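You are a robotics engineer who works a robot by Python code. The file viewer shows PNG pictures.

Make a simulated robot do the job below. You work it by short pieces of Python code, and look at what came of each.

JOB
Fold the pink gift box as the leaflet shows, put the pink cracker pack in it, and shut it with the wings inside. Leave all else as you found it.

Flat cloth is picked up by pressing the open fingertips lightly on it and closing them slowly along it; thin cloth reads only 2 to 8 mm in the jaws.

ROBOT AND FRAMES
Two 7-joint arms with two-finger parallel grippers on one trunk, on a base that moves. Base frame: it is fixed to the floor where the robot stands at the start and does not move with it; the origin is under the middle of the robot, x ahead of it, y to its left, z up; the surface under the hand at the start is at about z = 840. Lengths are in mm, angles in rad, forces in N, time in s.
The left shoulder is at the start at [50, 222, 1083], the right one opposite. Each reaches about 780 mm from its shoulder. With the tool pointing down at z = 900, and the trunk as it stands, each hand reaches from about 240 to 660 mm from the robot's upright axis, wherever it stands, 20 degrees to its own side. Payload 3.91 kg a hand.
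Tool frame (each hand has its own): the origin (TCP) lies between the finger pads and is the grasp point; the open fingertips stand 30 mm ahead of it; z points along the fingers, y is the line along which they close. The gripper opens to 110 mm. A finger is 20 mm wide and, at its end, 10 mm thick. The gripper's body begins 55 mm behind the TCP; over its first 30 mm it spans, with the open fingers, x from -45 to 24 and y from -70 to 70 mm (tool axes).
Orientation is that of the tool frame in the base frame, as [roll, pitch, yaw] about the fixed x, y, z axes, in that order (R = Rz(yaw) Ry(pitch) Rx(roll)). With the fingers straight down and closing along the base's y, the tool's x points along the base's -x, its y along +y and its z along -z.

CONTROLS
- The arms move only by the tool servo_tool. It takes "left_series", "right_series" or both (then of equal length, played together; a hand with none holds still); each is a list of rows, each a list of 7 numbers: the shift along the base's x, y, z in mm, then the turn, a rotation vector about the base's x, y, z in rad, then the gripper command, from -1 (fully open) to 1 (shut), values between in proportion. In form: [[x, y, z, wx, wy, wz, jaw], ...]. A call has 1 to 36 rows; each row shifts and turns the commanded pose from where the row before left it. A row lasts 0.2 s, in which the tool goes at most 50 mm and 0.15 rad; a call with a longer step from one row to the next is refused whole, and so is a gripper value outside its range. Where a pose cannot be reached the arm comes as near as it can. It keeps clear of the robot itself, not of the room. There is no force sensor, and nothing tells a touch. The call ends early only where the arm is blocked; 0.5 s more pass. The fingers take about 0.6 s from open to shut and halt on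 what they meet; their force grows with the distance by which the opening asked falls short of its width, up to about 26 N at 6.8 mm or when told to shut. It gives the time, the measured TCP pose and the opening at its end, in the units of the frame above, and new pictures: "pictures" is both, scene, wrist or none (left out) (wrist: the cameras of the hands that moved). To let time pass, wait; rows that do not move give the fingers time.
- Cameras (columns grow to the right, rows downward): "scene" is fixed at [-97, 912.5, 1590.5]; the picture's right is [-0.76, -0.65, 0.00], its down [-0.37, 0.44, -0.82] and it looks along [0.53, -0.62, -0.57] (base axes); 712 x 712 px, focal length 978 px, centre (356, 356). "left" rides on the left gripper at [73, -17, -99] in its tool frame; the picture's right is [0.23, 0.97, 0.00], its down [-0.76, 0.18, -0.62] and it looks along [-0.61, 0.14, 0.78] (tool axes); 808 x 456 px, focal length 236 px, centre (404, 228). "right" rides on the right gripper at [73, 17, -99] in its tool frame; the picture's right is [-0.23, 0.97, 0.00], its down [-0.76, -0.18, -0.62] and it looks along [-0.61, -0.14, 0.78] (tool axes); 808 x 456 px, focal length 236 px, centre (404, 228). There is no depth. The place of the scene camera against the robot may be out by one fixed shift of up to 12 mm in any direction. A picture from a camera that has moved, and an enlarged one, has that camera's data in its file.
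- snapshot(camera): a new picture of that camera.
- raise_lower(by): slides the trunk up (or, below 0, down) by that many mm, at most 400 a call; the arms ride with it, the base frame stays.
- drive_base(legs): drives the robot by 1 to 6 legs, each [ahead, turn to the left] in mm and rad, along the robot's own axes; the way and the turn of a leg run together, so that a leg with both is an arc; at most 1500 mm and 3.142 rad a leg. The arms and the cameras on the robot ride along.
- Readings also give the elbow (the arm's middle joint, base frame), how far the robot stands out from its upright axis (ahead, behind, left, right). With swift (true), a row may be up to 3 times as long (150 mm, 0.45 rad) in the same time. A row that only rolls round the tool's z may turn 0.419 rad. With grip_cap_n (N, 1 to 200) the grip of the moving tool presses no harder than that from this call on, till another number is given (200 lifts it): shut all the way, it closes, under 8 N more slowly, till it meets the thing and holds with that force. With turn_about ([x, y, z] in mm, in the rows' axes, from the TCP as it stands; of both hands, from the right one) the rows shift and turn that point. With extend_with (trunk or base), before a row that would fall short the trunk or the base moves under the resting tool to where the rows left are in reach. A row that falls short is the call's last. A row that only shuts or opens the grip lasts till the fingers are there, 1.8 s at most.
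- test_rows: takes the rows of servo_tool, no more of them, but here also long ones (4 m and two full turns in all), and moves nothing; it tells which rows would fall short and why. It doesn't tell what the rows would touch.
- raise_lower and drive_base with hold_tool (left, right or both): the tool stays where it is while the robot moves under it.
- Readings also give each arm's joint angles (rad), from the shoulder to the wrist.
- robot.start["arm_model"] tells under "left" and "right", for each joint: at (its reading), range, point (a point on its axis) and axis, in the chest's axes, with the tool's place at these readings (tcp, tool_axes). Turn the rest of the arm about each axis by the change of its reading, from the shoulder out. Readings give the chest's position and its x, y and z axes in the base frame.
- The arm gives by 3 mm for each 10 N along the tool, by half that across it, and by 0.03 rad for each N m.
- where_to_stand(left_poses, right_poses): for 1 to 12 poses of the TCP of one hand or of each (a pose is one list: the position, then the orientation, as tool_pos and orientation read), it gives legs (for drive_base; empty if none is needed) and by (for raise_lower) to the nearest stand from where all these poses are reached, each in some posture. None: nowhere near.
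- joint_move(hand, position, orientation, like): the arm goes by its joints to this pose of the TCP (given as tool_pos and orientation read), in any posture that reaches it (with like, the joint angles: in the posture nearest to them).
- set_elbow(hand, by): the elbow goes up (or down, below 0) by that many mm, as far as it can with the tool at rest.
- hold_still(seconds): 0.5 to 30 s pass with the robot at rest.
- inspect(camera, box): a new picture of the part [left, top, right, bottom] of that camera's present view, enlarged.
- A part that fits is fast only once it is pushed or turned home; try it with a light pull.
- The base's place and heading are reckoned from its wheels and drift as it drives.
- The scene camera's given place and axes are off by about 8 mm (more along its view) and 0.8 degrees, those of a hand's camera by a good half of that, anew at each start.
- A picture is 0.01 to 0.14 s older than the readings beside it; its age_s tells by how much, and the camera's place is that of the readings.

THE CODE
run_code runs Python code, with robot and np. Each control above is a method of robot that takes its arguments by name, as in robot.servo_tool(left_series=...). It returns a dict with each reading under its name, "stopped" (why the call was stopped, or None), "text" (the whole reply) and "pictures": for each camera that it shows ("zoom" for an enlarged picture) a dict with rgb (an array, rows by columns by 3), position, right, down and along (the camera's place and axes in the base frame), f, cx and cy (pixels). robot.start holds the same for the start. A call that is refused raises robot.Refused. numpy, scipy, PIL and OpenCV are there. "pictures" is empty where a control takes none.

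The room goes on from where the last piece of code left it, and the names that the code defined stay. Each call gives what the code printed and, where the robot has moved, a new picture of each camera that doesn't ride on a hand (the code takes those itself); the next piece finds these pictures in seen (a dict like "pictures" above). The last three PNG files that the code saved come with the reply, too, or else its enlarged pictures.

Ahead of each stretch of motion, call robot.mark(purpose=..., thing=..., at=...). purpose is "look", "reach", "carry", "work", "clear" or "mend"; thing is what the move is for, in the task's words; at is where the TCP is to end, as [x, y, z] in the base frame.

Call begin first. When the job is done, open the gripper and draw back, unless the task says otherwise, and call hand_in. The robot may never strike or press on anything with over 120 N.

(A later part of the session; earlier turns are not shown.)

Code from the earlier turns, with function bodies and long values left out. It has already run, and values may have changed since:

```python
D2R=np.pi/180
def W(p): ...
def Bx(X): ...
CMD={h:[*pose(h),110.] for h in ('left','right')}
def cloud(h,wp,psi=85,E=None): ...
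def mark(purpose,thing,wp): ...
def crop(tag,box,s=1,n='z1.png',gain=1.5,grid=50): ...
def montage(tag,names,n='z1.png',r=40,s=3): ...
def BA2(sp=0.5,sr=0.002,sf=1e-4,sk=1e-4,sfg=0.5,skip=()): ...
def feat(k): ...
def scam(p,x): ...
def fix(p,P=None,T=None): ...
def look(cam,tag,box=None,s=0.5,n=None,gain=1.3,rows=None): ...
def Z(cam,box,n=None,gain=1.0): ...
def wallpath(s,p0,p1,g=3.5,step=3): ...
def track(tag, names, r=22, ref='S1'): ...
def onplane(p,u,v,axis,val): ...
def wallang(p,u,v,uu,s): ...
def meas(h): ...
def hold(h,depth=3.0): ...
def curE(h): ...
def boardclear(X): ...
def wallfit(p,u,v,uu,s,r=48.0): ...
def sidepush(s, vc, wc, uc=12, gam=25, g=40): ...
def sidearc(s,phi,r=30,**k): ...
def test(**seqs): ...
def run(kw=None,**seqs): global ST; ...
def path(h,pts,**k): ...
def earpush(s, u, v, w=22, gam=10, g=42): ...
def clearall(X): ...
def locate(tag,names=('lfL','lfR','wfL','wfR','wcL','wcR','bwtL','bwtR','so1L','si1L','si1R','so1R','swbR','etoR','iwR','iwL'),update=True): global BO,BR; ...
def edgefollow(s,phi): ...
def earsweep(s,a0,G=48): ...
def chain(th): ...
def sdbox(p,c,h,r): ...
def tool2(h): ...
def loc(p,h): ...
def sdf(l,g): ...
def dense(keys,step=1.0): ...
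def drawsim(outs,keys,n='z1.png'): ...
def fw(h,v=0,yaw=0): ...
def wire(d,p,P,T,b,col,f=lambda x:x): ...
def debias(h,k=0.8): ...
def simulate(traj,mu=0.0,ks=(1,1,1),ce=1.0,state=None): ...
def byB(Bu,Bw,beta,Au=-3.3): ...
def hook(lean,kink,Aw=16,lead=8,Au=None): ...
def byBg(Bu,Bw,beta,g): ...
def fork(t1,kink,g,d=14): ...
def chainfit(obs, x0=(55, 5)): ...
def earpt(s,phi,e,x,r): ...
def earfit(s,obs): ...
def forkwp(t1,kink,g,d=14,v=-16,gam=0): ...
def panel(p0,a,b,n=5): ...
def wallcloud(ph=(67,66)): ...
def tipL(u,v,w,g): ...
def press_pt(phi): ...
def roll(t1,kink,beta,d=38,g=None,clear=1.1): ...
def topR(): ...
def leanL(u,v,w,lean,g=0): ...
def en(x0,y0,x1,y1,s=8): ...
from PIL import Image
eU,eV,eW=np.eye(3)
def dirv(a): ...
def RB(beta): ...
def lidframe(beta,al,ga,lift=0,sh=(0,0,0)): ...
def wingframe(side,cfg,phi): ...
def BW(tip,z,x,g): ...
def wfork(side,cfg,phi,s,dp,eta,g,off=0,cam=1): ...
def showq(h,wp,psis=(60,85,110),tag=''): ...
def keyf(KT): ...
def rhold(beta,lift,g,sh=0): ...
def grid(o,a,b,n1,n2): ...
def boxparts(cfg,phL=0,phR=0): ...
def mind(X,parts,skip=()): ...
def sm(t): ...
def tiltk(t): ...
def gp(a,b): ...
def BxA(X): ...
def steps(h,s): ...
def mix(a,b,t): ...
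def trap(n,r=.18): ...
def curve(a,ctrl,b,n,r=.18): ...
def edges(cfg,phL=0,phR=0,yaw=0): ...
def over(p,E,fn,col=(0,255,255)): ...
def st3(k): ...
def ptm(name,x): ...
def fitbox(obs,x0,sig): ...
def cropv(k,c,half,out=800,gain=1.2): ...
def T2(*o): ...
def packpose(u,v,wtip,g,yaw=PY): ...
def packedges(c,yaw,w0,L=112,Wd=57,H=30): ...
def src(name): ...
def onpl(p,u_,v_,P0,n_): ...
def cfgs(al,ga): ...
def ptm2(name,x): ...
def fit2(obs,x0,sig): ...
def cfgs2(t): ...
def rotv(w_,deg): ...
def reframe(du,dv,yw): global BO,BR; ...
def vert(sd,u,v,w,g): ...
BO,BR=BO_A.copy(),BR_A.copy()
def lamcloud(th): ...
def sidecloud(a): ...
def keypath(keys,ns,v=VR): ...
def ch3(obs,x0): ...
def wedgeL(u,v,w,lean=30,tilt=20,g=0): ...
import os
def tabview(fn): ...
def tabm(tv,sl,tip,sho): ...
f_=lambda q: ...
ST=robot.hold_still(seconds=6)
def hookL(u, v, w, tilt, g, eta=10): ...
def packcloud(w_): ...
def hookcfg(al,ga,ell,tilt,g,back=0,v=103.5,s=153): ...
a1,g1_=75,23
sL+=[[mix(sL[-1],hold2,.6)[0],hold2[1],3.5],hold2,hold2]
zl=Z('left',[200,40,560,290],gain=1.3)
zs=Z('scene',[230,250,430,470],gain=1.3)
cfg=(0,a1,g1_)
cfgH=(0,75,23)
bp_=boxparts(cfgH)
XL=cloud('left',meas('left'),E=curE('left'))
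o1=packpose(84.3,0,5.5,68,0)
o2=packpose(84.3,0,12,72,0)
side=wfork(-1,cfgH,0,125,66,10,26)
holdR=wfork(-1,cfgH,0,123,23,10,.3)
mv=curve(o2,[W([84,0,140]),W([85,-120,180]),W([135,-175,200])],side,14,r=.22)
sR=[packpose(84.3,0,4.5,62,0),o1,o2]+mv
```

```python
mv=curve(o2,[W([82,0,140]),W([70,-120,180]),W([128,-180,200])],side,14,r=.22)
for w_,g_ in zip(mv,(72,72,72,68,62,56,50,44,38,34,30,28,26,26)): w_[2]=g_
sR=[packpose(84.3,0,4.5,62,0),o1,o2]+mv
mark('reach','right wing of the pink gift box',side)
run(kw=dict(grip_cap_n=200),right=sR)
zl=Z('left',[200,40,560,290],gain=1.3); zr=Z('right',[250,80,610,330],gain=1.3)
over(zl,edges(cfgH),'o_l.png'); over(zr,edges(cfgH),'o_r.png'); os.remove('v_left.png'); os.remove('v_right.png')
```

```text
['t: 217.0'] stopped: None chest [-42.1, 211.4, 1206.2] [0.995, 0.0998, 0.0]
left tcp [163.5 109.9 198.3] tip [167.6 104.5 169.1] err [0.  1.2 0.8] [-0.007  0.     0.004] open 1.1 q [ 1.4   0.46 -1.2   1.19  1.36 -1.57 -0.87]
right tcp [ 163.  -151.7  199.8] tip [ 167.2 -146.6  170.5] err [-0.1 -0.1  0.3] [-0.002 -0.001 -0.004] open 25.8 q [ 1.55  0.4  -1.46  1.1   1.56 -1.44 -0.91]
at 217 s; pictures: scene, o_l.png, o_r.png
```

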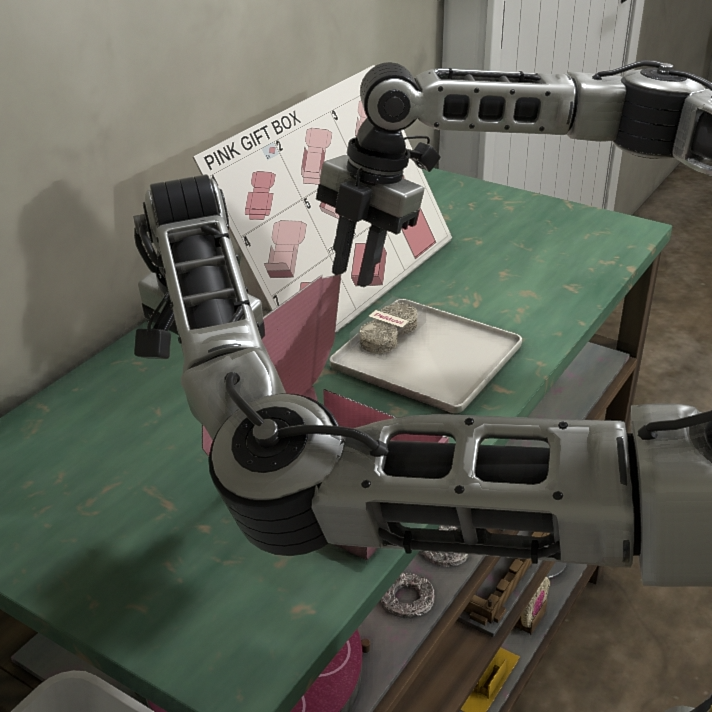

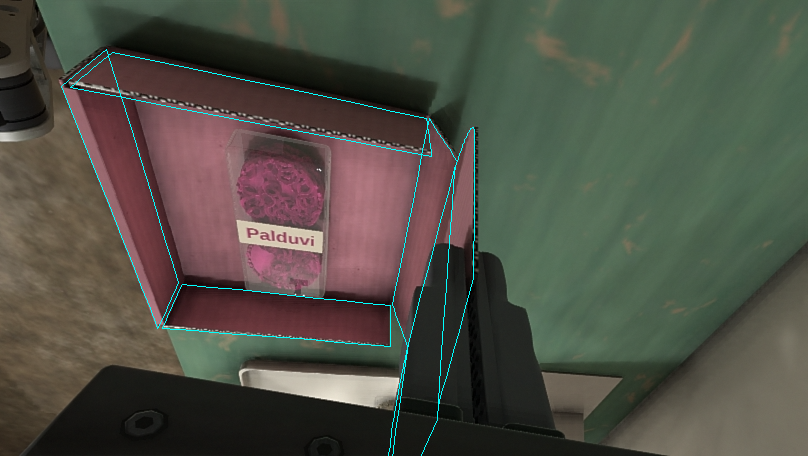

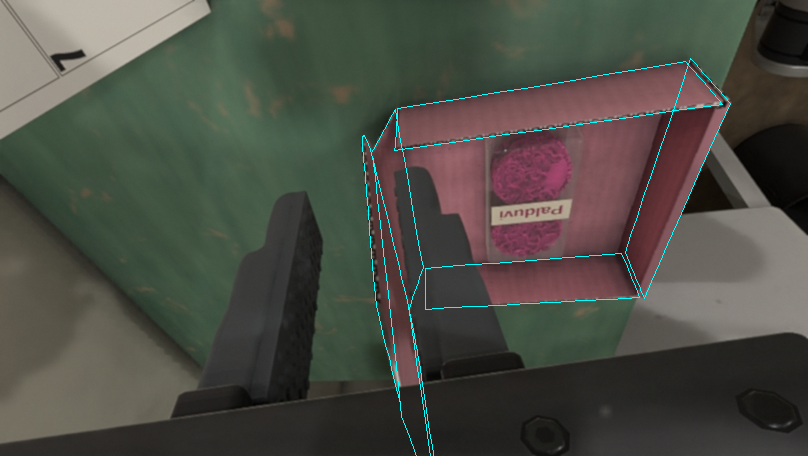

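```python
def grip_of(h,sd,cfg,phi):
    m=meas(h); tip=Bx(m[0]+30*m[1][:,2]); o,es,d,mm=wingframe(sd,cfg,phi); return (tip-o)@es,(tip-o)@d,(tip-o)@mm
gL=grip_of('left',1,cfgH,0); print(gL); offL=CMD['left'][0]-meas('left')[0]
def WL(cfg,phi,g=.3):
    w_=wfork(1,cfg,phi,gL[0],gL[1],10,g,off=0); w_[0]=w_[0]+offL; return w_
def WR(cfg,phi,g=.3): return wfork(-1,cfg,phi,123.5,24,10,g)
PH=98
def alof(ps): return float(np.interp(ps,[98,110,120,130,140,170],[75,81.5,87,90.5,91.3,91.5]))
def cf_(ps): return (0,alof(ps),ps-alof(ps))
inR=curve(CMD['right'],[],WR(cfgH,0,14),5,r=.3)
for w_,g_ in zip(inR,(26,25,22,18,12)): w_[2]=g_
inR+=[WR(cfgH,0,g_) for g_ in (6,2,.3)]
phs=PH*trap(15,.2)
fL=[WL(cfgH,p_) for p_ in phs]; fR=[WR(cfgH,p_) for p_ in phs]
pss=98+(163-98)*trap(14,.2)
dL=[WL(cf_(p_),PH) for p_ in pss]; dR=[WR(cf_(p_),PH) for p_ in pss]
for l,r,c_,ph in list(zip(fL,fR,[cfgH]*15,phs))[::4]+list(zip(dL,dR,[cf_(p_) for p_ in pss],[PH]*14))[1::3]:
    XL=cloud('left',l,psi=75); XR=cloud('right',r,psi=85); P_=boxparts(c_,ph,ph); XB=BxA(np.vstack([XL,XR]))
    print(np.round(c_[1:]),round(ph),np.round(Bx(l[0])),mind(XL,P_,skip=('wL','wR','base','back')),gp(XL,XR),'min w over table',XB[XB[:,0]>-36][:,2].min().round())
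print(steps('right',inR+fR+dR),steps('left',fL+dL))
showq('left',dL[-1]); showq('right',dR[-1])
test(left=fL+dL,right=[inR[-1]]+fR[1:]+dR)
```

```text
(123.78646684719047, 24.05040909199832, -0.1287090678079212)
[75 23] 3 [162. 108. 197.] {'sides': 120, 'front': 193, 'lid': 13} 149 min w over table 165.0
[75 23] 30 [149. 105. 196.] {'sides': 117, 'front': 180, 'lid': 13} 122 min w over table 163.0
[75 23] 61 [138.  94. 194.] {'sides': 114, 'front': 172, 'lid': 14} 73 min w over table 162.0
[75 23] 90 [134.  79. 193.] {'sides': 114, 'front': 172, 'lid': 14} 43 min w over table 162.0
[78. 26.] 98 [118.  75. 188.] {'sides': 109, 'front': 158, 'lid': 13} 25 min w over table 157.0
[87. 33.] 98 [ 74.  75. 166.] {'sides': 88, 'front': 118, 'lid': 13} 25 min w over table 136.0
[91. 45.] 98 [ 41.  75. 133.] {'sides': 59, 'front': 79, 'lid': 13} 25 min w over table 107.0
[91. 61.] 98 [22. 75. 93.] {'sides': 25, 'front': 35, 'lid': 14} 25 min w over table 73.0
[91. 72.] 98 [16. 75. 64.] {'sides': 2, 'front': 5, 'lid': 14} 25 min w over table 50.0
(16.9, 0.134) (16.9, 0.134)
 tcp [16. 75. 64.] wr [-173.   70.   88.] D362 [ 0.55  0.59 -1.49  1.95 -0.86 -1.43  1.83] m0.56 | [ 0.97  0.54 -1.97  1.95 -0.63 -1.68  2.1 ] m0.33 | [ 1.29  0.33 -2.37  1.95 -0.32 -1.85  2.43] m0.16
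 tcp [ 16. -76.  65.] wr [-173.  -72.   89.] D384 [ 0.66  0.43 -1.61  1.85 -0.8  -1.49  1.83] m0.52 | [ 1.02  0.35 -2.02  1.85 -0.54 -1.71  2.11] m0.30 | [ 1.31  0.15 -2.36  1.85 -0.21 -1.84  2.45] m0.17
every row is in reach
at 217 s; pictures: scene
```

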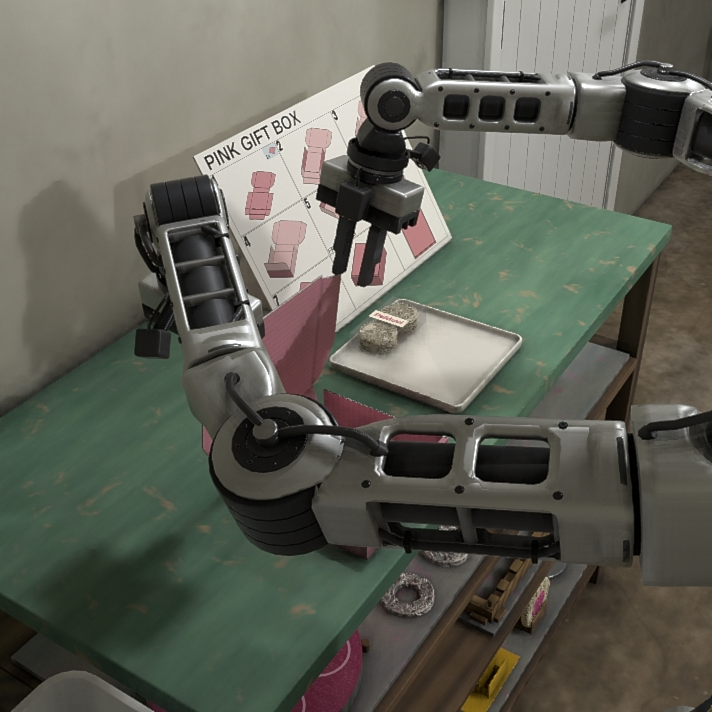

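```python
PH=95
mark('reach','right wing of the pink gift box',inR[-1])
run(right=inR)
print(grip_of('right',-1,cfgH,0))
phs=PH*trap(15,.2)
fL=[WL(cfgH,p_) for p_ in phs]; fR=[WR(cfgH,p_) for p_ in phs]
if ST['right_opening']<3:
    mark('work','wings of the pink gift box',fR[-1])
    run(left=fL,right=fR)
zl=Z('left',[200,20,620,290],gain=1.4); zr=Z('right',[190,20,610,290],gain=1.4)
over(zl,edges(cfgH,PH,PH),'o_l.png'); over(zr,edges(cfgH,PH,PH),'o_r.png'); os.remove('v_right.png')
```

```text
['t: 218.9'] stopped: None chest [-42.1, 211.4, 1206.2] [0.995, 0.0998, 0.0]
left tcp [163.6 109.8 198.3] tip [167.7 104.4 169.1] err [0.1 1.2 0.8] [-0.007  0.     0.006] open 1.1 q [ 1.4   0.46 -1.2   1.19  1.36 -1.57 -0.87]
right tcp [ 163.7 -108.6  197.8] tip [ 167.9 -103.4  168.5] err [ 0.3  1.1 -0.2] [-0.003 -0.001 -0.   ] open 1.1 q [ 1.55  0.3  -1.45  1.05  1.53 -1.44 -0.86]
(123.20551464146385, 23.02370536055554, -0.3282887002990938)
['t: 222.4'] stopped: None chest [-42.2, 210.3, 1211.4] [0.995, 0.0998, 0.0]
left tcp [133.   76.8 194.5] tip [142.3  77.2 166. ] err [-1.5  0.1  1. ] [-0.001 -0.002  0.002] open 1.1 q [ 1.29  0.41 -1.14  1.48  1.   -1.69  1.03]
right tcp [135.3 -78.4 194.4] tip [144.5 -78.9 165.8] err [ 0.8 -0.5  0.4] [-0.002  0.004 -0.003] open 1.1 q [ 1.53  0.27 -1.49  1.32  1.24 -1.48  1.12]
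at 222 s; pictures: scene, v_left.png, o_l.png, o_r.png
```

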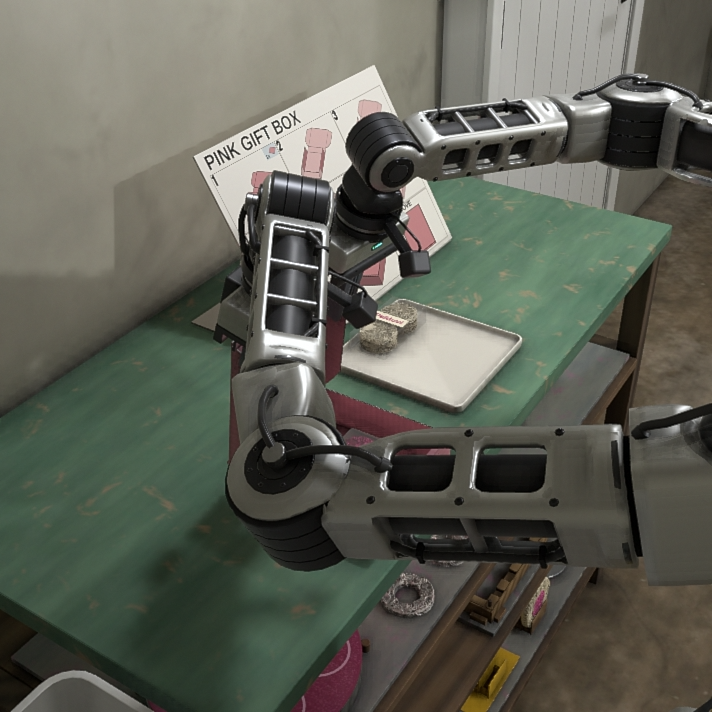

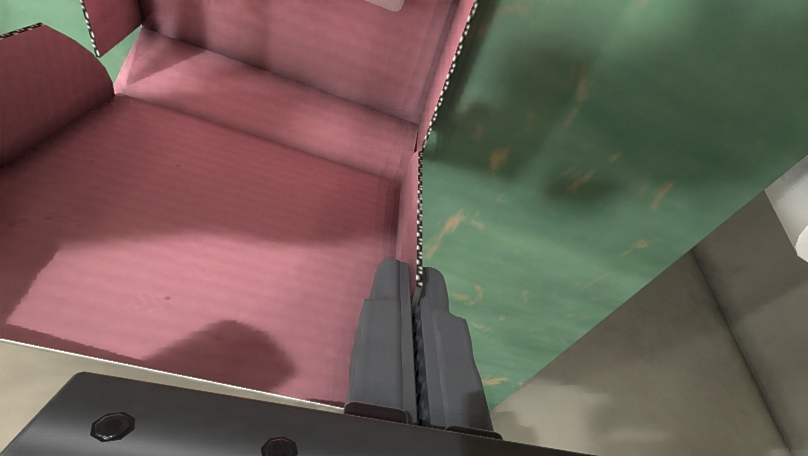

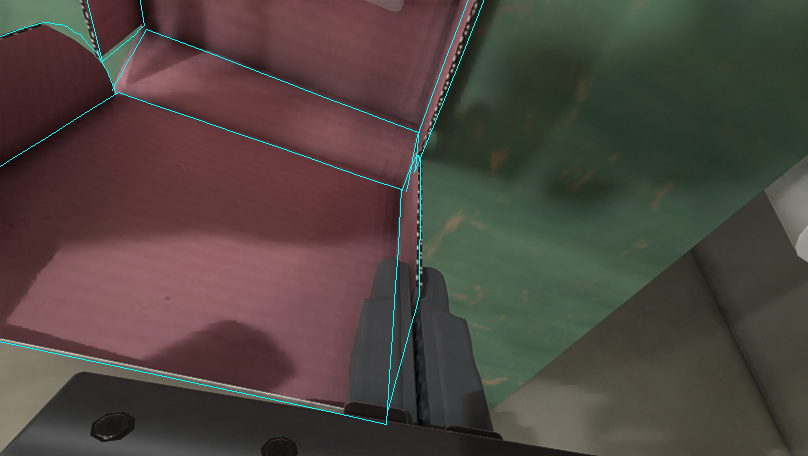

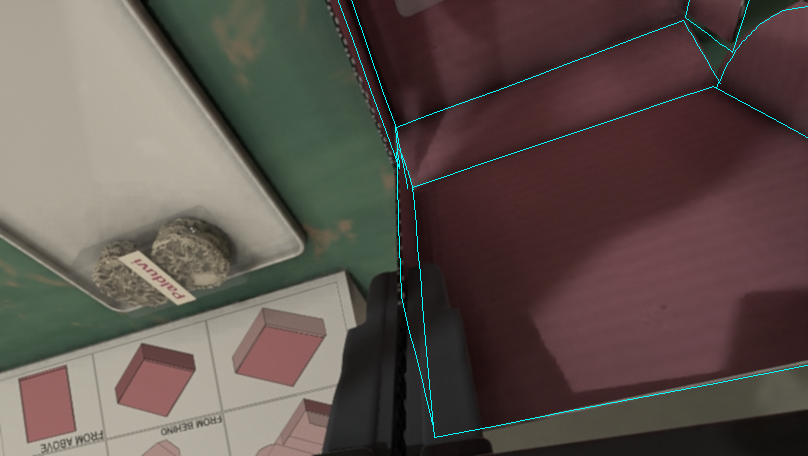

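```python
offL=offL+BR@np.array([1.0,0,0]); offR=BR@np.array([-.7,0,0])
def WR(cfg,phi,g=.3):
    w_=wfork(-1,cfg,phi,123.5,24,10,g); w_[0]=w_[0]+offR; return w_
pss=98+(136-98)*trap(9,.25)
dL=[WL(cf_(p_),PH) for p_ in pss]; dR=[WR(cf_(p_),PH) for p_ in pss]
mark('work','lid of the pink gift box',WR(cf_(160),PH))
run(left=dL,right=dR)
zl=Z('left',[200,20,620,290],gain=1.6); zr=Z('right',[190,20,610,290],gain=1.6); zs=Z('scene',[200,330,470,600],gain=1.3)
```

```text
['t: 224.6'] stopped: None chest [-42.7, 211.3, 1208.8] [0.995, 0.0997, 0.0001]
left tcp [ 41.1  77.1 133.6] tip [ 66.1  77.6 117. ] err [-0.5  0.5  0.7] [-0.001 -0.009  0.002] open 1.1 q [ 0.99  0.65 -1.45  2.17  0.07 -1.57  1.57]
right tcp [ 41.2 -77.  135.7] tip [ 66.1 -77.6 118.9] err [1.1 0.8 2.2] [-0.001 -0.001 -0.006] open 1.1 q [ 1.37  0.43 -1.83  2.06  0.27 -1.55  1.89]
at 225 s; pictures: scene, v_left.png, v_right.png, v_scene.png
```

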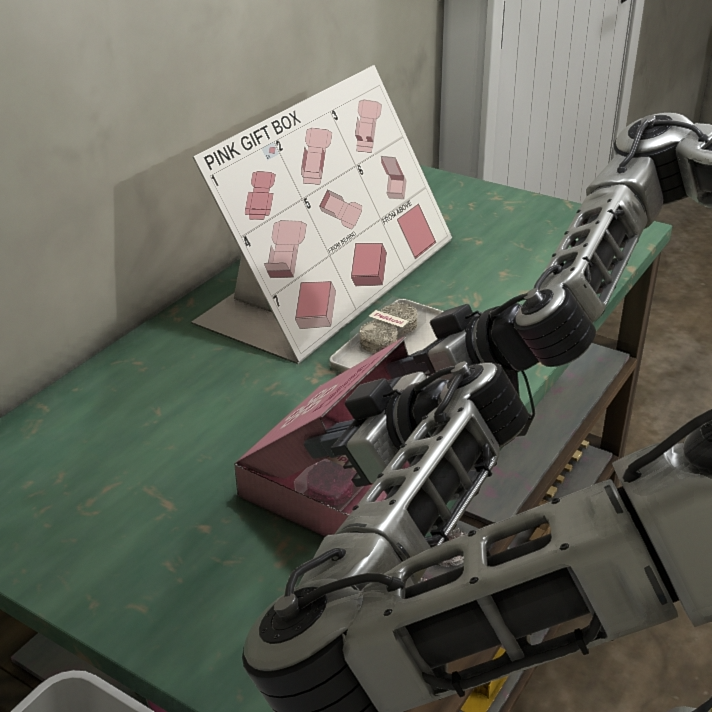

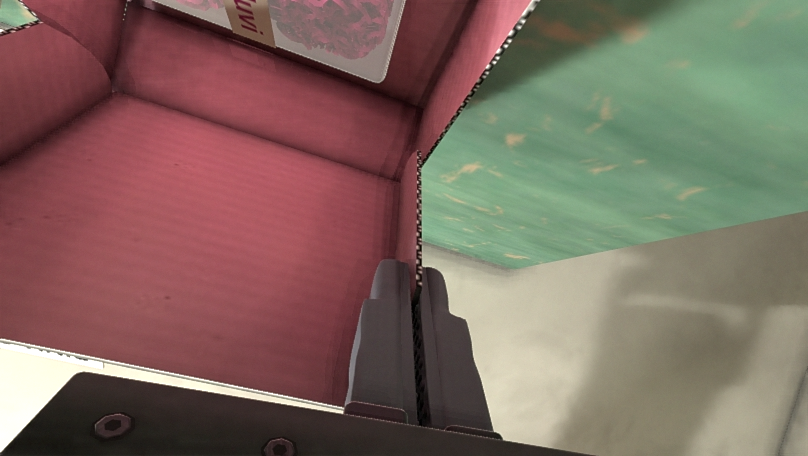

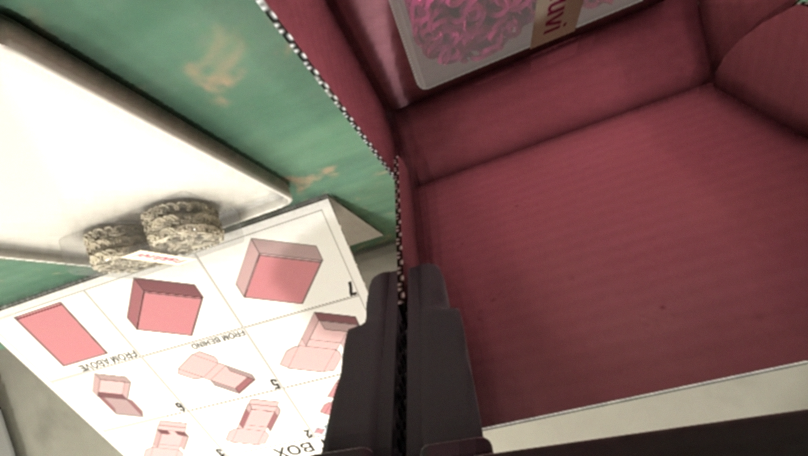

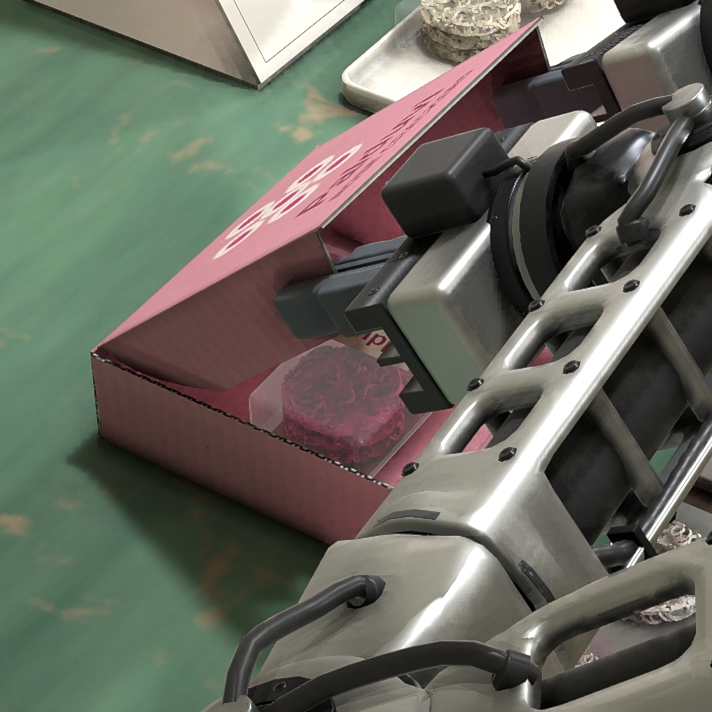

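```python
offR=offR+BR@np.array([0,0,-1.2])
pss=136+(160-136)*trap(7,.3)
dL=[WL(cf_(p_),PH) for p_ in pss]; dR=[WR(cf_(p_),PH) for p_ in pss]
run(left=dL,right=dR)
zl=Z('left',[100,0,620,290],gain=1.6); zr=Z('right',[190,0,710,290],gain=1.6); zs=Z('scene',[210,360,450,600],gain=1.3)
```

```text
['t: 226.4'] stopped: None chest [-42.7, 211.4, 1208.8] [0.995, 0.0998, 0.0002]
left tcp [16.6 76.7 72.9] tip [46.1 77.2 67.9] err [-1.2  0.1  0.5] [-0.002 -0.008  0.   ] open 1.1 q [ 0.78  0.61 -1.71  1.99 -0.7  -1.54  1.88]
right tcp [ 16.1 -79.   73. ] tip [ 45.6 -79.6  67.9] err [-0.2 -1.1  1.1] [ 0.001 -0.005 -0.005] open 1.1 q [ 1.16  0.31 -2.13  1.89 -0.38 -1.74  2.15]
at 226 s; pictures: scene, v_left.png, v_right.png, v_scene.png
```

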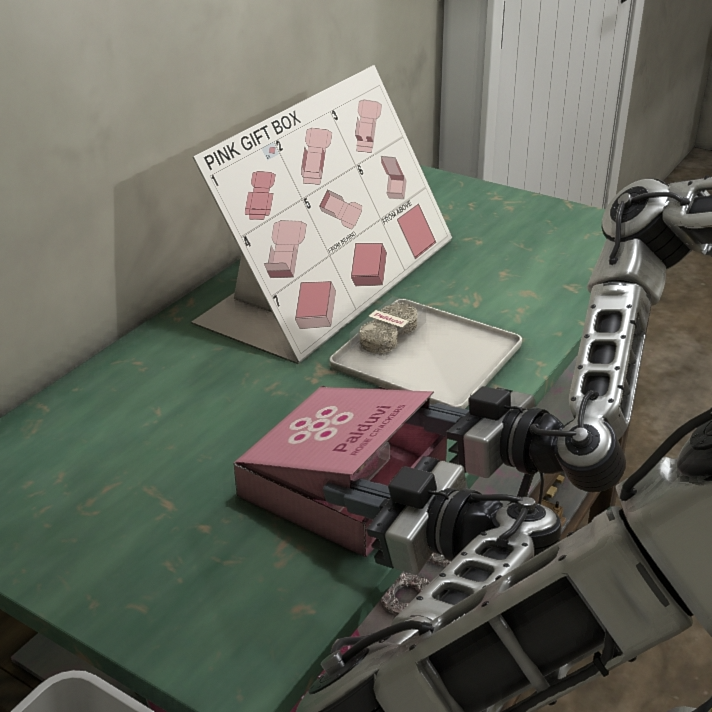

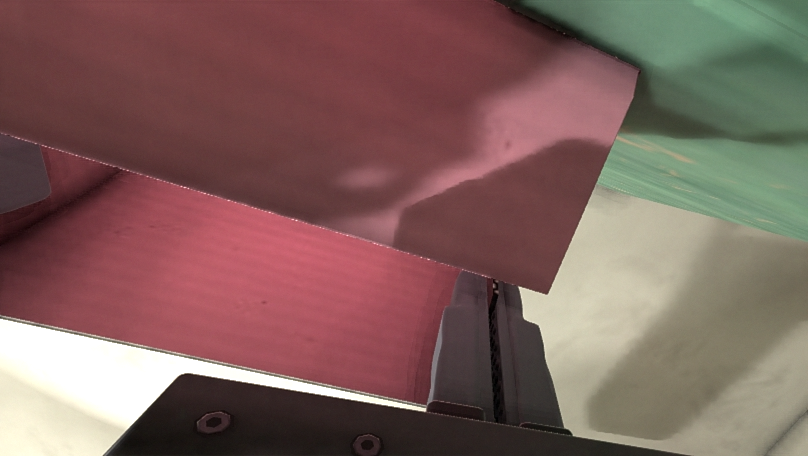

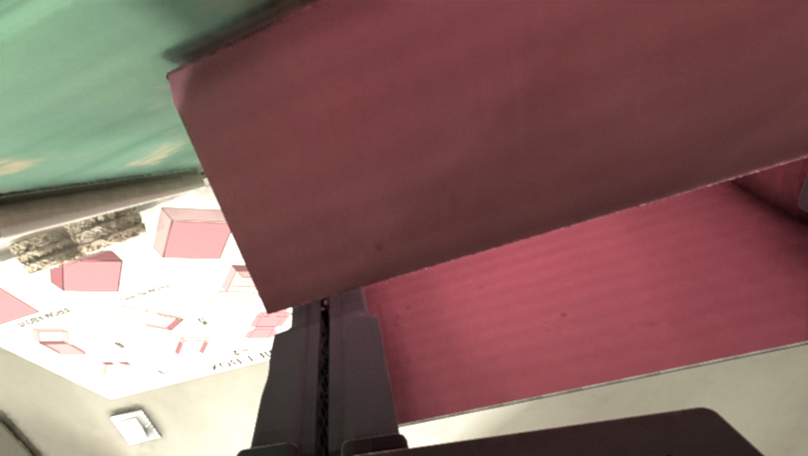

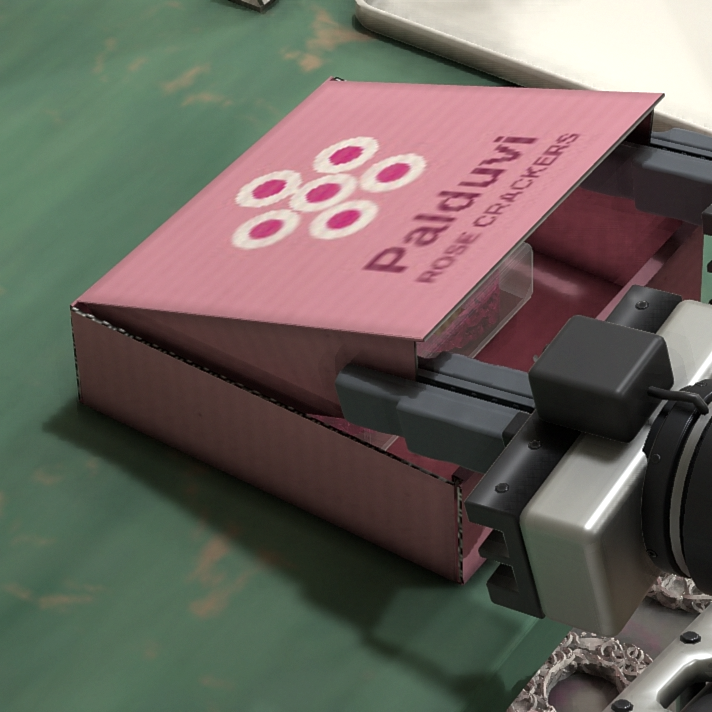

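```python
xb=fit2([(zs,'swtL',73,308),(zs,'sbbL',80,401),(zs,'fbL',461,583),(zs,'ftL',459,481),(zs,'lidR',664,95),(zs,'lidL',423,340),(zl,'ftL',548,293),(zl,'fbL',639,70),(zr,'ftR',269,312),(zr,'fbR',167,74)],[0,91,69,0,0,0,95,95,89,89,0],[1,1.5,10,10,10,5,3,3,2,2,.5])
cfgC=cf_(160); bp_=boxparts(cfgC,88,88)
def topR_(u,v,w,pitch=55,g=0):
    p_=pitch*D2R; z=np.array([np.cos(p_),0,-np.sin(p_)]); x=np.array([-np.sin(p_),0,-np.cos(p_)])
    return BW(np.array([u,v,w])-9.5*x,z,x,g)
def lidpt(th,s=148): return 171-s*np.cos(th*D2R),49.05+s*np.sin(th*D2R)
sL=[WL(cfgC,92),WL(cfgC,88.5)]; sR=[WR(cfgC,92),WR(cfgC,88.5),WR(cfgC,88.5,5),WR(cfgC,88.5,9)]
r0=sR[-1]; zt=r0[1][:,2]
r1=[r0[0]-zt*42,r0[1],9]
u_,w_=lidpt(20); preT=topR_(u_,-25,w_+7)
sR+=[[r0[0]-zt*d_,r0[1],9] for d_ in (7,22,42)]
mv=curve(r1,[r1[0]-zt*45+np.array([0,0,10]),W([-35,-45,175])],preT,10,r=.15)
for w2,g_ in zip(mv,(9,9,7,4,0,0,0,0,0,0)): w2[2]=g_
sR+=mv; XL=cloud('left',sL[-1],psi=75)
for w2 in sR: X=cloud('right',w2); a=mind(X,bp_); print(np.round(Bx(w2[0]+30*w2[1][:,2])),{k:v for k,v in a.items() if v<25},gp(X,XL))
print(steps('right',sR)); test(left=sL,right=sR)
```

```text
{'be': 0.0, 'al': 90.9, 'ga': 69.8, 'du': 3.0, 'dv': -1.9, 'yw': -0.1, 'phL': 95.0, 'phR': 95.0, 'sL': 89.3, 'sR': 89.0, 'dw': 0.5} res [-0.9 -0.9  0.6  0.5  0.3  0.7  0.6  0.2 -0.1  0.7  0.3 -0.8 -2.2  1.  -0.5  1.1  0.4 -1.5 -0.2 -3. ]
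[ 46. -80.  67.] {'sides': 9, 'front': 14, 'lid': 15, 'wR': 1} 43
[ 46. -81.  67.] {'sides': 9, 'front': 14, 'lid': 16, 'wR': 0} 44
[ 46. -81.  67.] {'sides': 9, 'front': 14, 'lid': 16, 'wR': 2} 44
[ 46. -81.  67.] {'sides': 9, 'front': 14, 'lid': 16, 'wR': 4} 44
[ 39. -81.  68.] {'sides': 10, 'front': 14, 'lid': 17, 'wR': 4} 44
[ 24. -81.  70.] {'sides': 13, 'front': 15, 'lid': 19, 'wR': 4} 45
[  4. -81.  74.] {'sides': 16, 'front': 15, 'lid': 23, 'wR': 14} 45
[ -2. -81.  76.] {'sides': 19, 'front': 18, 'lid': 24, 'wR': 20} 45
[-12. -79.  83.] {} 43
[-17. -74.  93.] {} 42
[-18. -68. 103.] {} 39
[-14. -61. 113.] {} 38
[ -7. -53. 121.] {} 42
[  3. -44. 125.] {'lid': 21} 44
[ 16. -36. 125.] {'lid': 14} 45
[ 31. -28. 118.] {'lid': 10} 45
[ 40. -25. 112.] {'lid': 7} 42
(20.0, 0.087)
every row is in reach
at 226 s; pictures: scene
```

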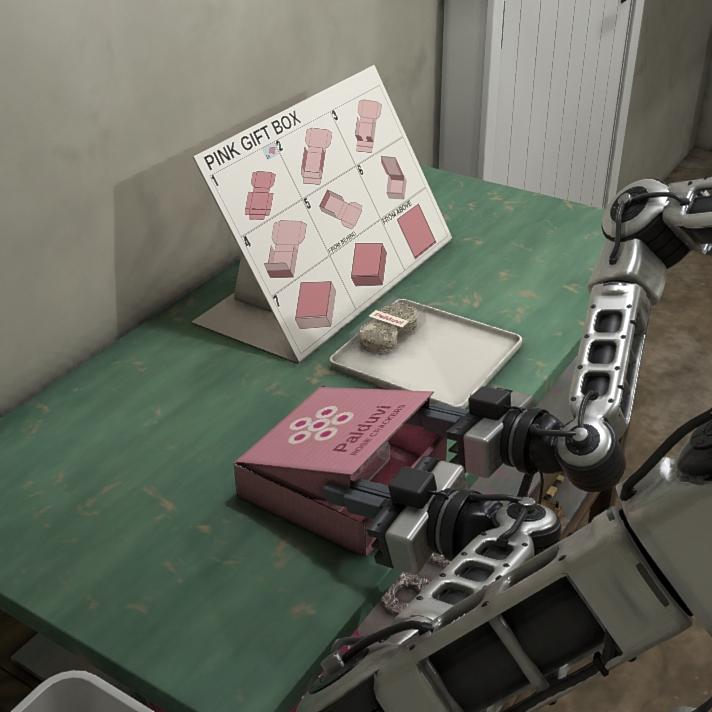

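```python
preT=topR_(u_+3,-25,w_+4)
sR=sR[:7]; mv=curve(r1,[r1[0]-zt*40+np.array([0,0,10]),W([-32,-45,172])],preT,10,r=.15)
for w2,g_ in zip(mv,(9,9,7,4,0,0,0,0,0,0)): w2[2]=g_
sR+=mv
mark('reach','lid of the pink gift box',preT)
run(left=sL,right=sR)
zs=Z('scene',[210,330,480,600],gain=1.3)
```

```text
['t: 230.4'] stopped: None chest [-42.7, 211.2, 1208.3] [0.995, 0.0998, 0.0002]
left tcp [18.1 80.2 72. ] tip [47.7 80.2 67.1] err [ 0.4  0.2 -0.3] [-0.004 -0.01   0.005] open 1.1 q [ 0.8   0.63 -1.74  2.   -0.7  -1.52  1.79]
right tcp [ 25.7 -24.2 133.8] tip [ 42.9 -24.1 109.2] err [0.2 0.8 0.1] [0.005 0.001 0.   ] open 0.0 q [ 1.16  0.27 -1.42  1.89  0.59 -1.67  1.46]
at 230 s; pictures: scene, v_scene.png
```

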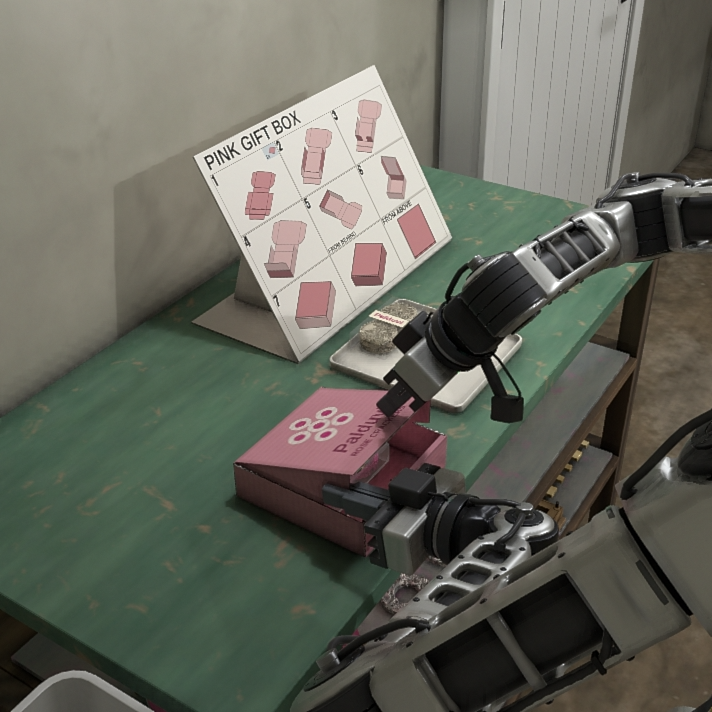

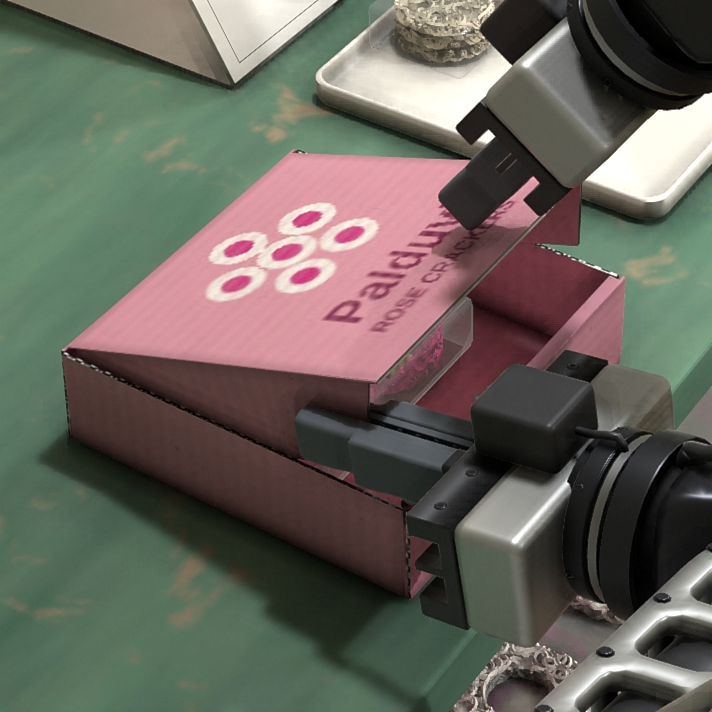

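```python
l0=CMD['left']; zt=l0[1][:,2]
sL=[[l0[0],l0[1],5],[l0[0],l0[1],9]]+[[l0[0]-zt*d_,l0[1],9] for d_ in (7,24,44)]
l1=sL[-1]; lend=[l0[0]-zt*85+BR@np.array([0,60,25]),l0[1],50]
sL+=curve(l1,[l1[0]-zt*35],lend,6,r=.3)
sR=[CMD['right']]*4
for th in (20.3,19,16.5,13.5,10.5,7.5,5.2,3.8,3.2):
    u2,w2=lidpt(th); sR.append(topR_(u2+3.3,-25,w2))
print([gp(cloud('left',l),cloud('right',r)) for l,r in zip(sL+[sL[-1]]*2,sR)],steps('left',sL))
mark('work','lid of the pink gift box',sR[-1])
run(left=sL,right=sR)
zs=Z('scene',[215,365,465,575],gain=1.3); Image.fromarray(zs['rgb']).save('a1.png')
z2=Z('scene',[335,480,405,550],gain=1.4); zr=Z('right',[190,60,620,300],gain=1.3)
```

```text
[40, 40, 38, 33, 30, 27, 22, 25, 41, 59, 70, 70, 70] (20.5, 0.0)
['t: 233.4'] stopped: None chest [-42.7, 211.3, 1208.9] [0.995, 0.0998, 0.0001]
left tcp [-66.1 141.1 113.6] tip [-36.6 140.9 108.4] err [-0.1  0.8  1.5] [-0.007 -0.001 -0.001] open 50.6 q [ 0.76  0.91 -1.87  2.38 -0.86 -1.65  1.77]
right tcp [ 17.8 -26.1  87.7] tip [ 35.  -25.9  63.1] err [ 0.7 -1.1  0.4] [0.004 0.003 0.001] open 0.0 q [ 1.07  0.28 -1.48  1.87  0.49 -1.6   1.48]
at 233 s; pictures: scene, a1.png, v_scene.png, v_right.png
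```

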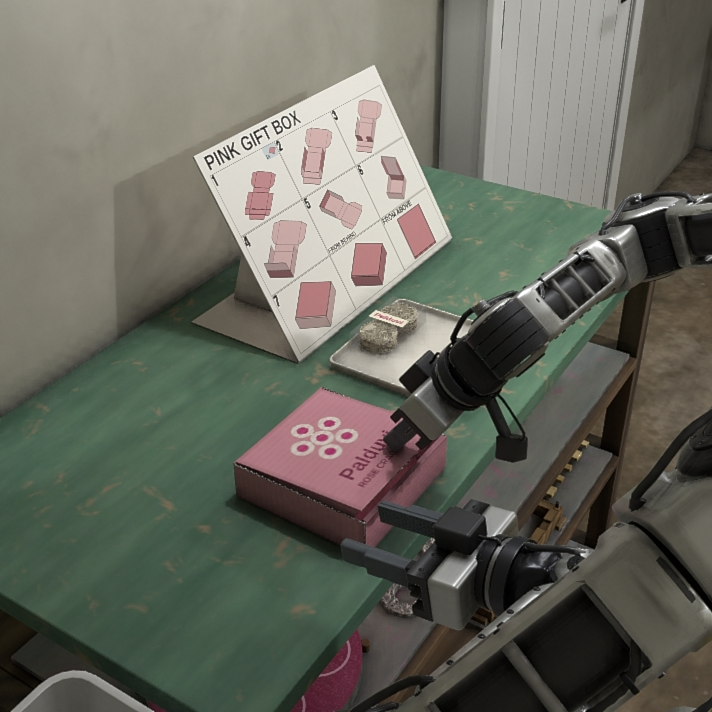

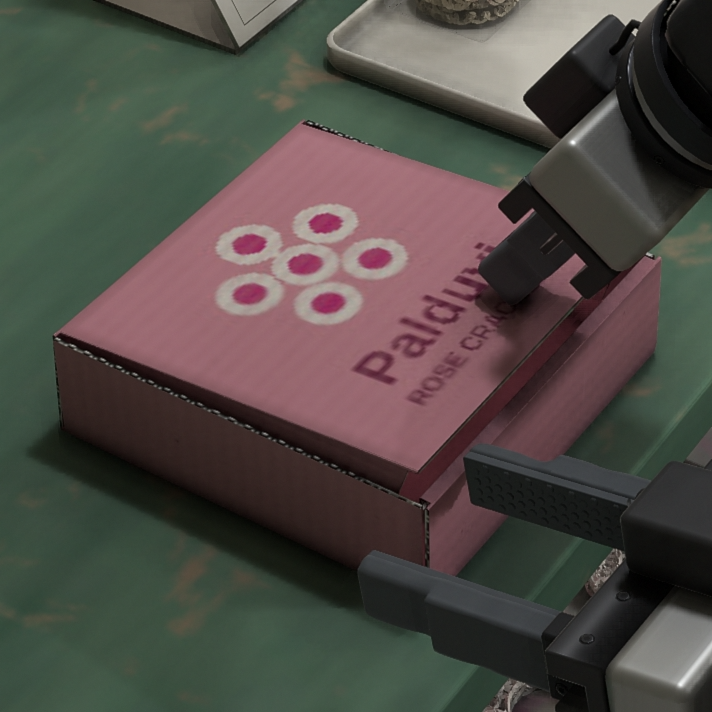

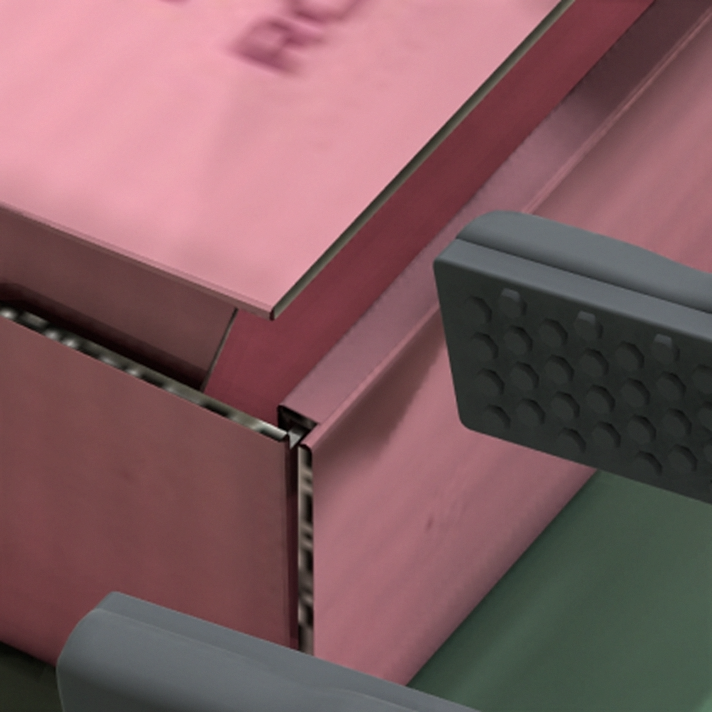

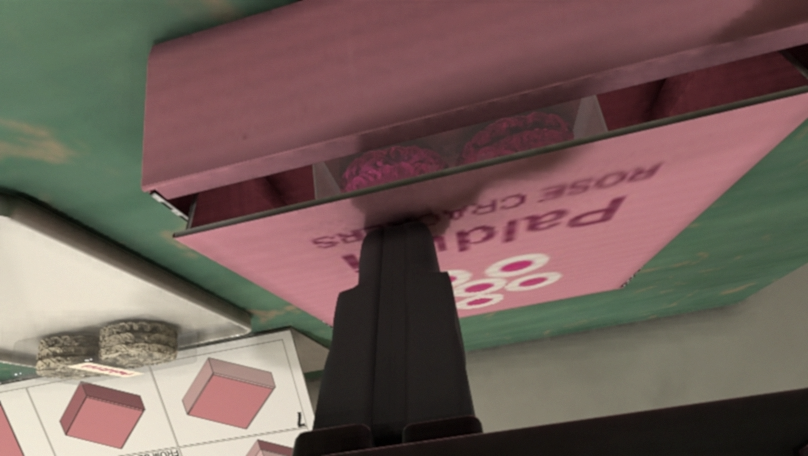

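```python
for dv_ in (-1,1):
    a=onpl(z2,271,309,np.array([0,80.4+dv_,0]),eV); b=onpl(z2,279,406,np.array([0,78.4+dv_,0]),eV); c_=onpl(z2,312,448,np.array([0,84.2+dv_,0]),eV); print(a.round(1),b.round(1),c_.round(1),(a-b).round(2))
print(T2((zr,173,235),(zs,634,271)) if 0 else '')
print('lid edge',onpl(zr,173,235,np.array([0,-82.3,0]),eV).round(1),'strip',onpl(zr,192,193,np.array([0,-80.3,0]),eV).round(1))
z3=Z('scene',[222,450,262,490],gain=1.5)
```

```text
[ 6.3 79.4 60.2] [ 6.8 77.4 44.9] [-1.  83.2 48. ] [-0.57  2.   15.24]
[ 4.9 81.4 62.5] [ 5.5 79.4 47.3] [-2.3 85.2 50.3] [-0.57  2.   15.19]

lid edge [  5.8 -82.3  58.3] strip [ 10.7 -80.3  42.8]
at 233 s; pictures: v_scene.png
```

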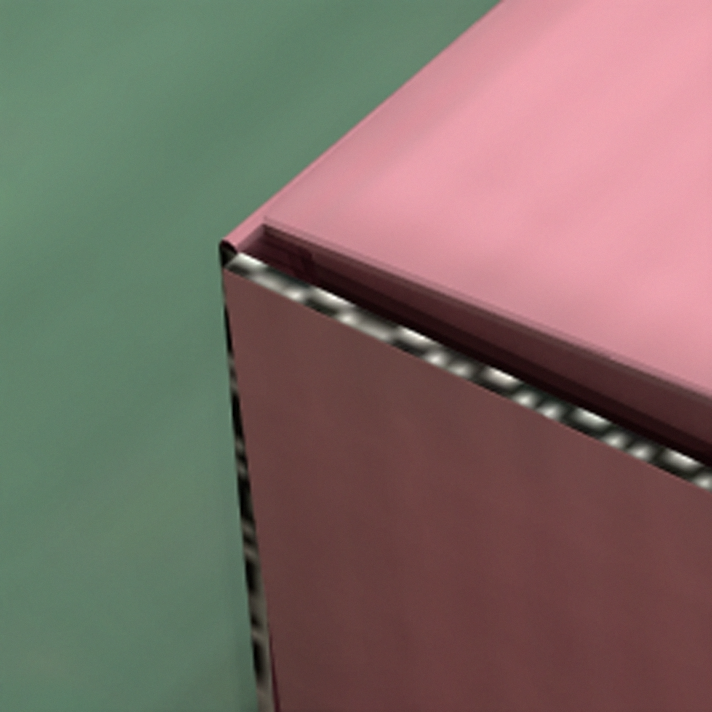

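```python
sR=[topR_(u2,-25,w2) for u2,w2 in ((26.6,54.5),(26.7,51.5),(26.8,49.2),(26.9,47.8),(26.9,47.4))]
run(right=sR)
zs=Z('scene',[215,365,465,575],gain=1.3); Image.fromarray(zs['rgb']).save('a1.png')
z2=Z('scene',[335,485,395,545],gain=1.4); zr=Z('right',[190,60,620,300],gain=1.3)
```

```text
['t: 234.8'] stopped: None chest [-42.6, 211.3, 1208.9] [0.995, 0.0998, 0.0]
left tcp [-66.1 141.  113.4] tip [-36.5 140.6 108.2] err [-0.   0.6  1.3] [-0.008 -0.001 -0.006] open 50.6 q [ 0.76  0.91 -1.87  2.37 -0.86 -1.65  1.77]
right tcp [ 17.  -23.9  77.4] tip [ 34.1 -23.8  52.8] err [-0.5  1.1 -0. ] [0.004 0.003 0.001] open 0.0 q [ 1.06  0.28 -1.5   1.85  0.47 -1.58  1.49]
at 235 s; pictures: scene, a1.png, v_scene.png, v_right.png
```

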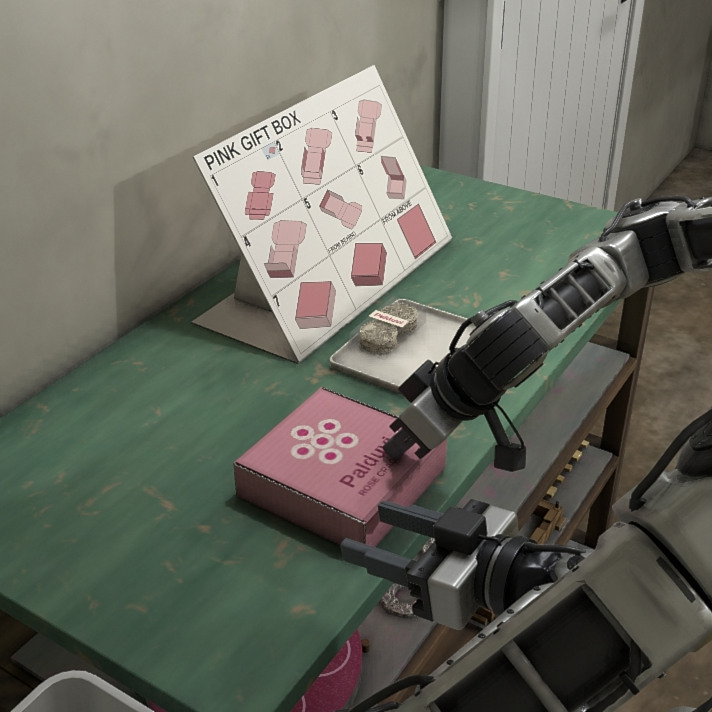

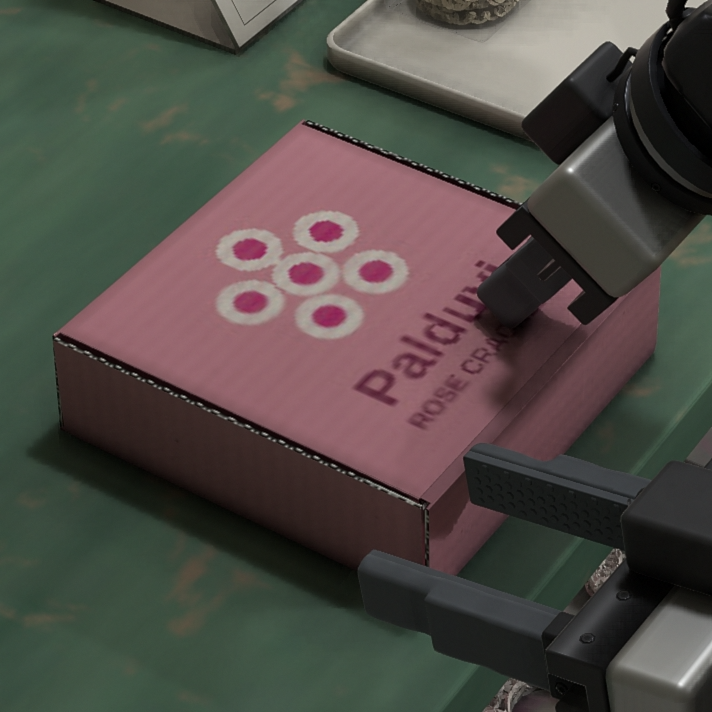

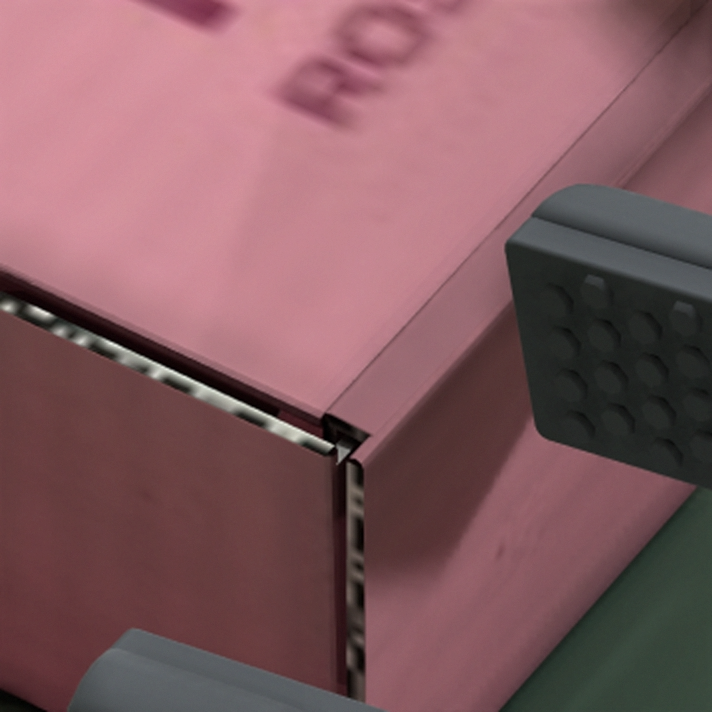

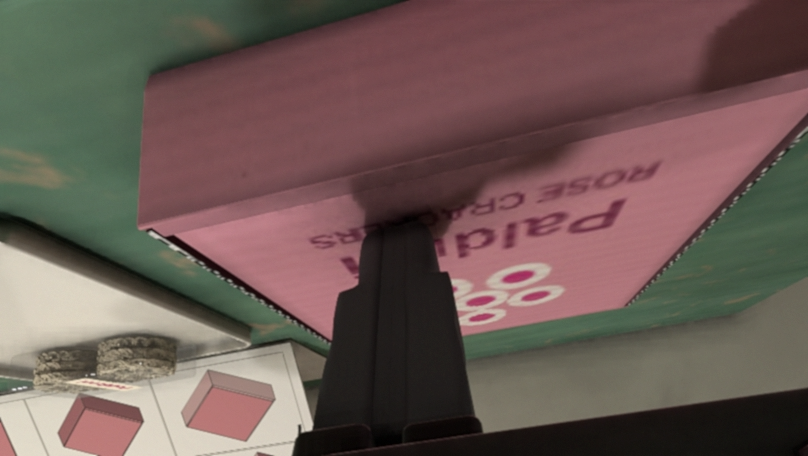

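```python
sR=[topR_(26.9,-25,w2) for w2 in (48.5,51,55,60)]
mark('clear','lid of the pink gift box',sR[-1])
run(right=sR)
za=Z('scene',[335,485,395,545],gain=1.4); Image.fromarray(za['rgb']).save('a1.png')
ST=robot.hold_still(seconds=5)
zb=Z('scene',[335,485,395,545],gain=1.4); zr=Z('right',[190,60,620,300],gain=1.3)
```

```text
['t: 236.1'] stopped: None chest [-42.6, 211.3, 1208.8] [0.995, 0.0998, 0.0]
left tcp [-65.9 141.  113.4] tip [-36.4 140.7 108.2] err [0.1 0.7 1.3] [-0.008 -0.001 -0.006] open 50.6 q [ 0.76  0.91 -1.87  2.37 -0.86 -1.65  1.77]
right tcp [ 18.5 -25.3  90. ] tip [ 35.7 -25.2  65.4] err [ 1.  -0.3 -0. ] [0.004 0.003 0.001] open 0.0 q [ 1.09  0.28 -1.49  1.87  0.5  -1.6   1.49]
at 241 s; pictures: scene, a1.png, v_scene.png, v_right.png
```

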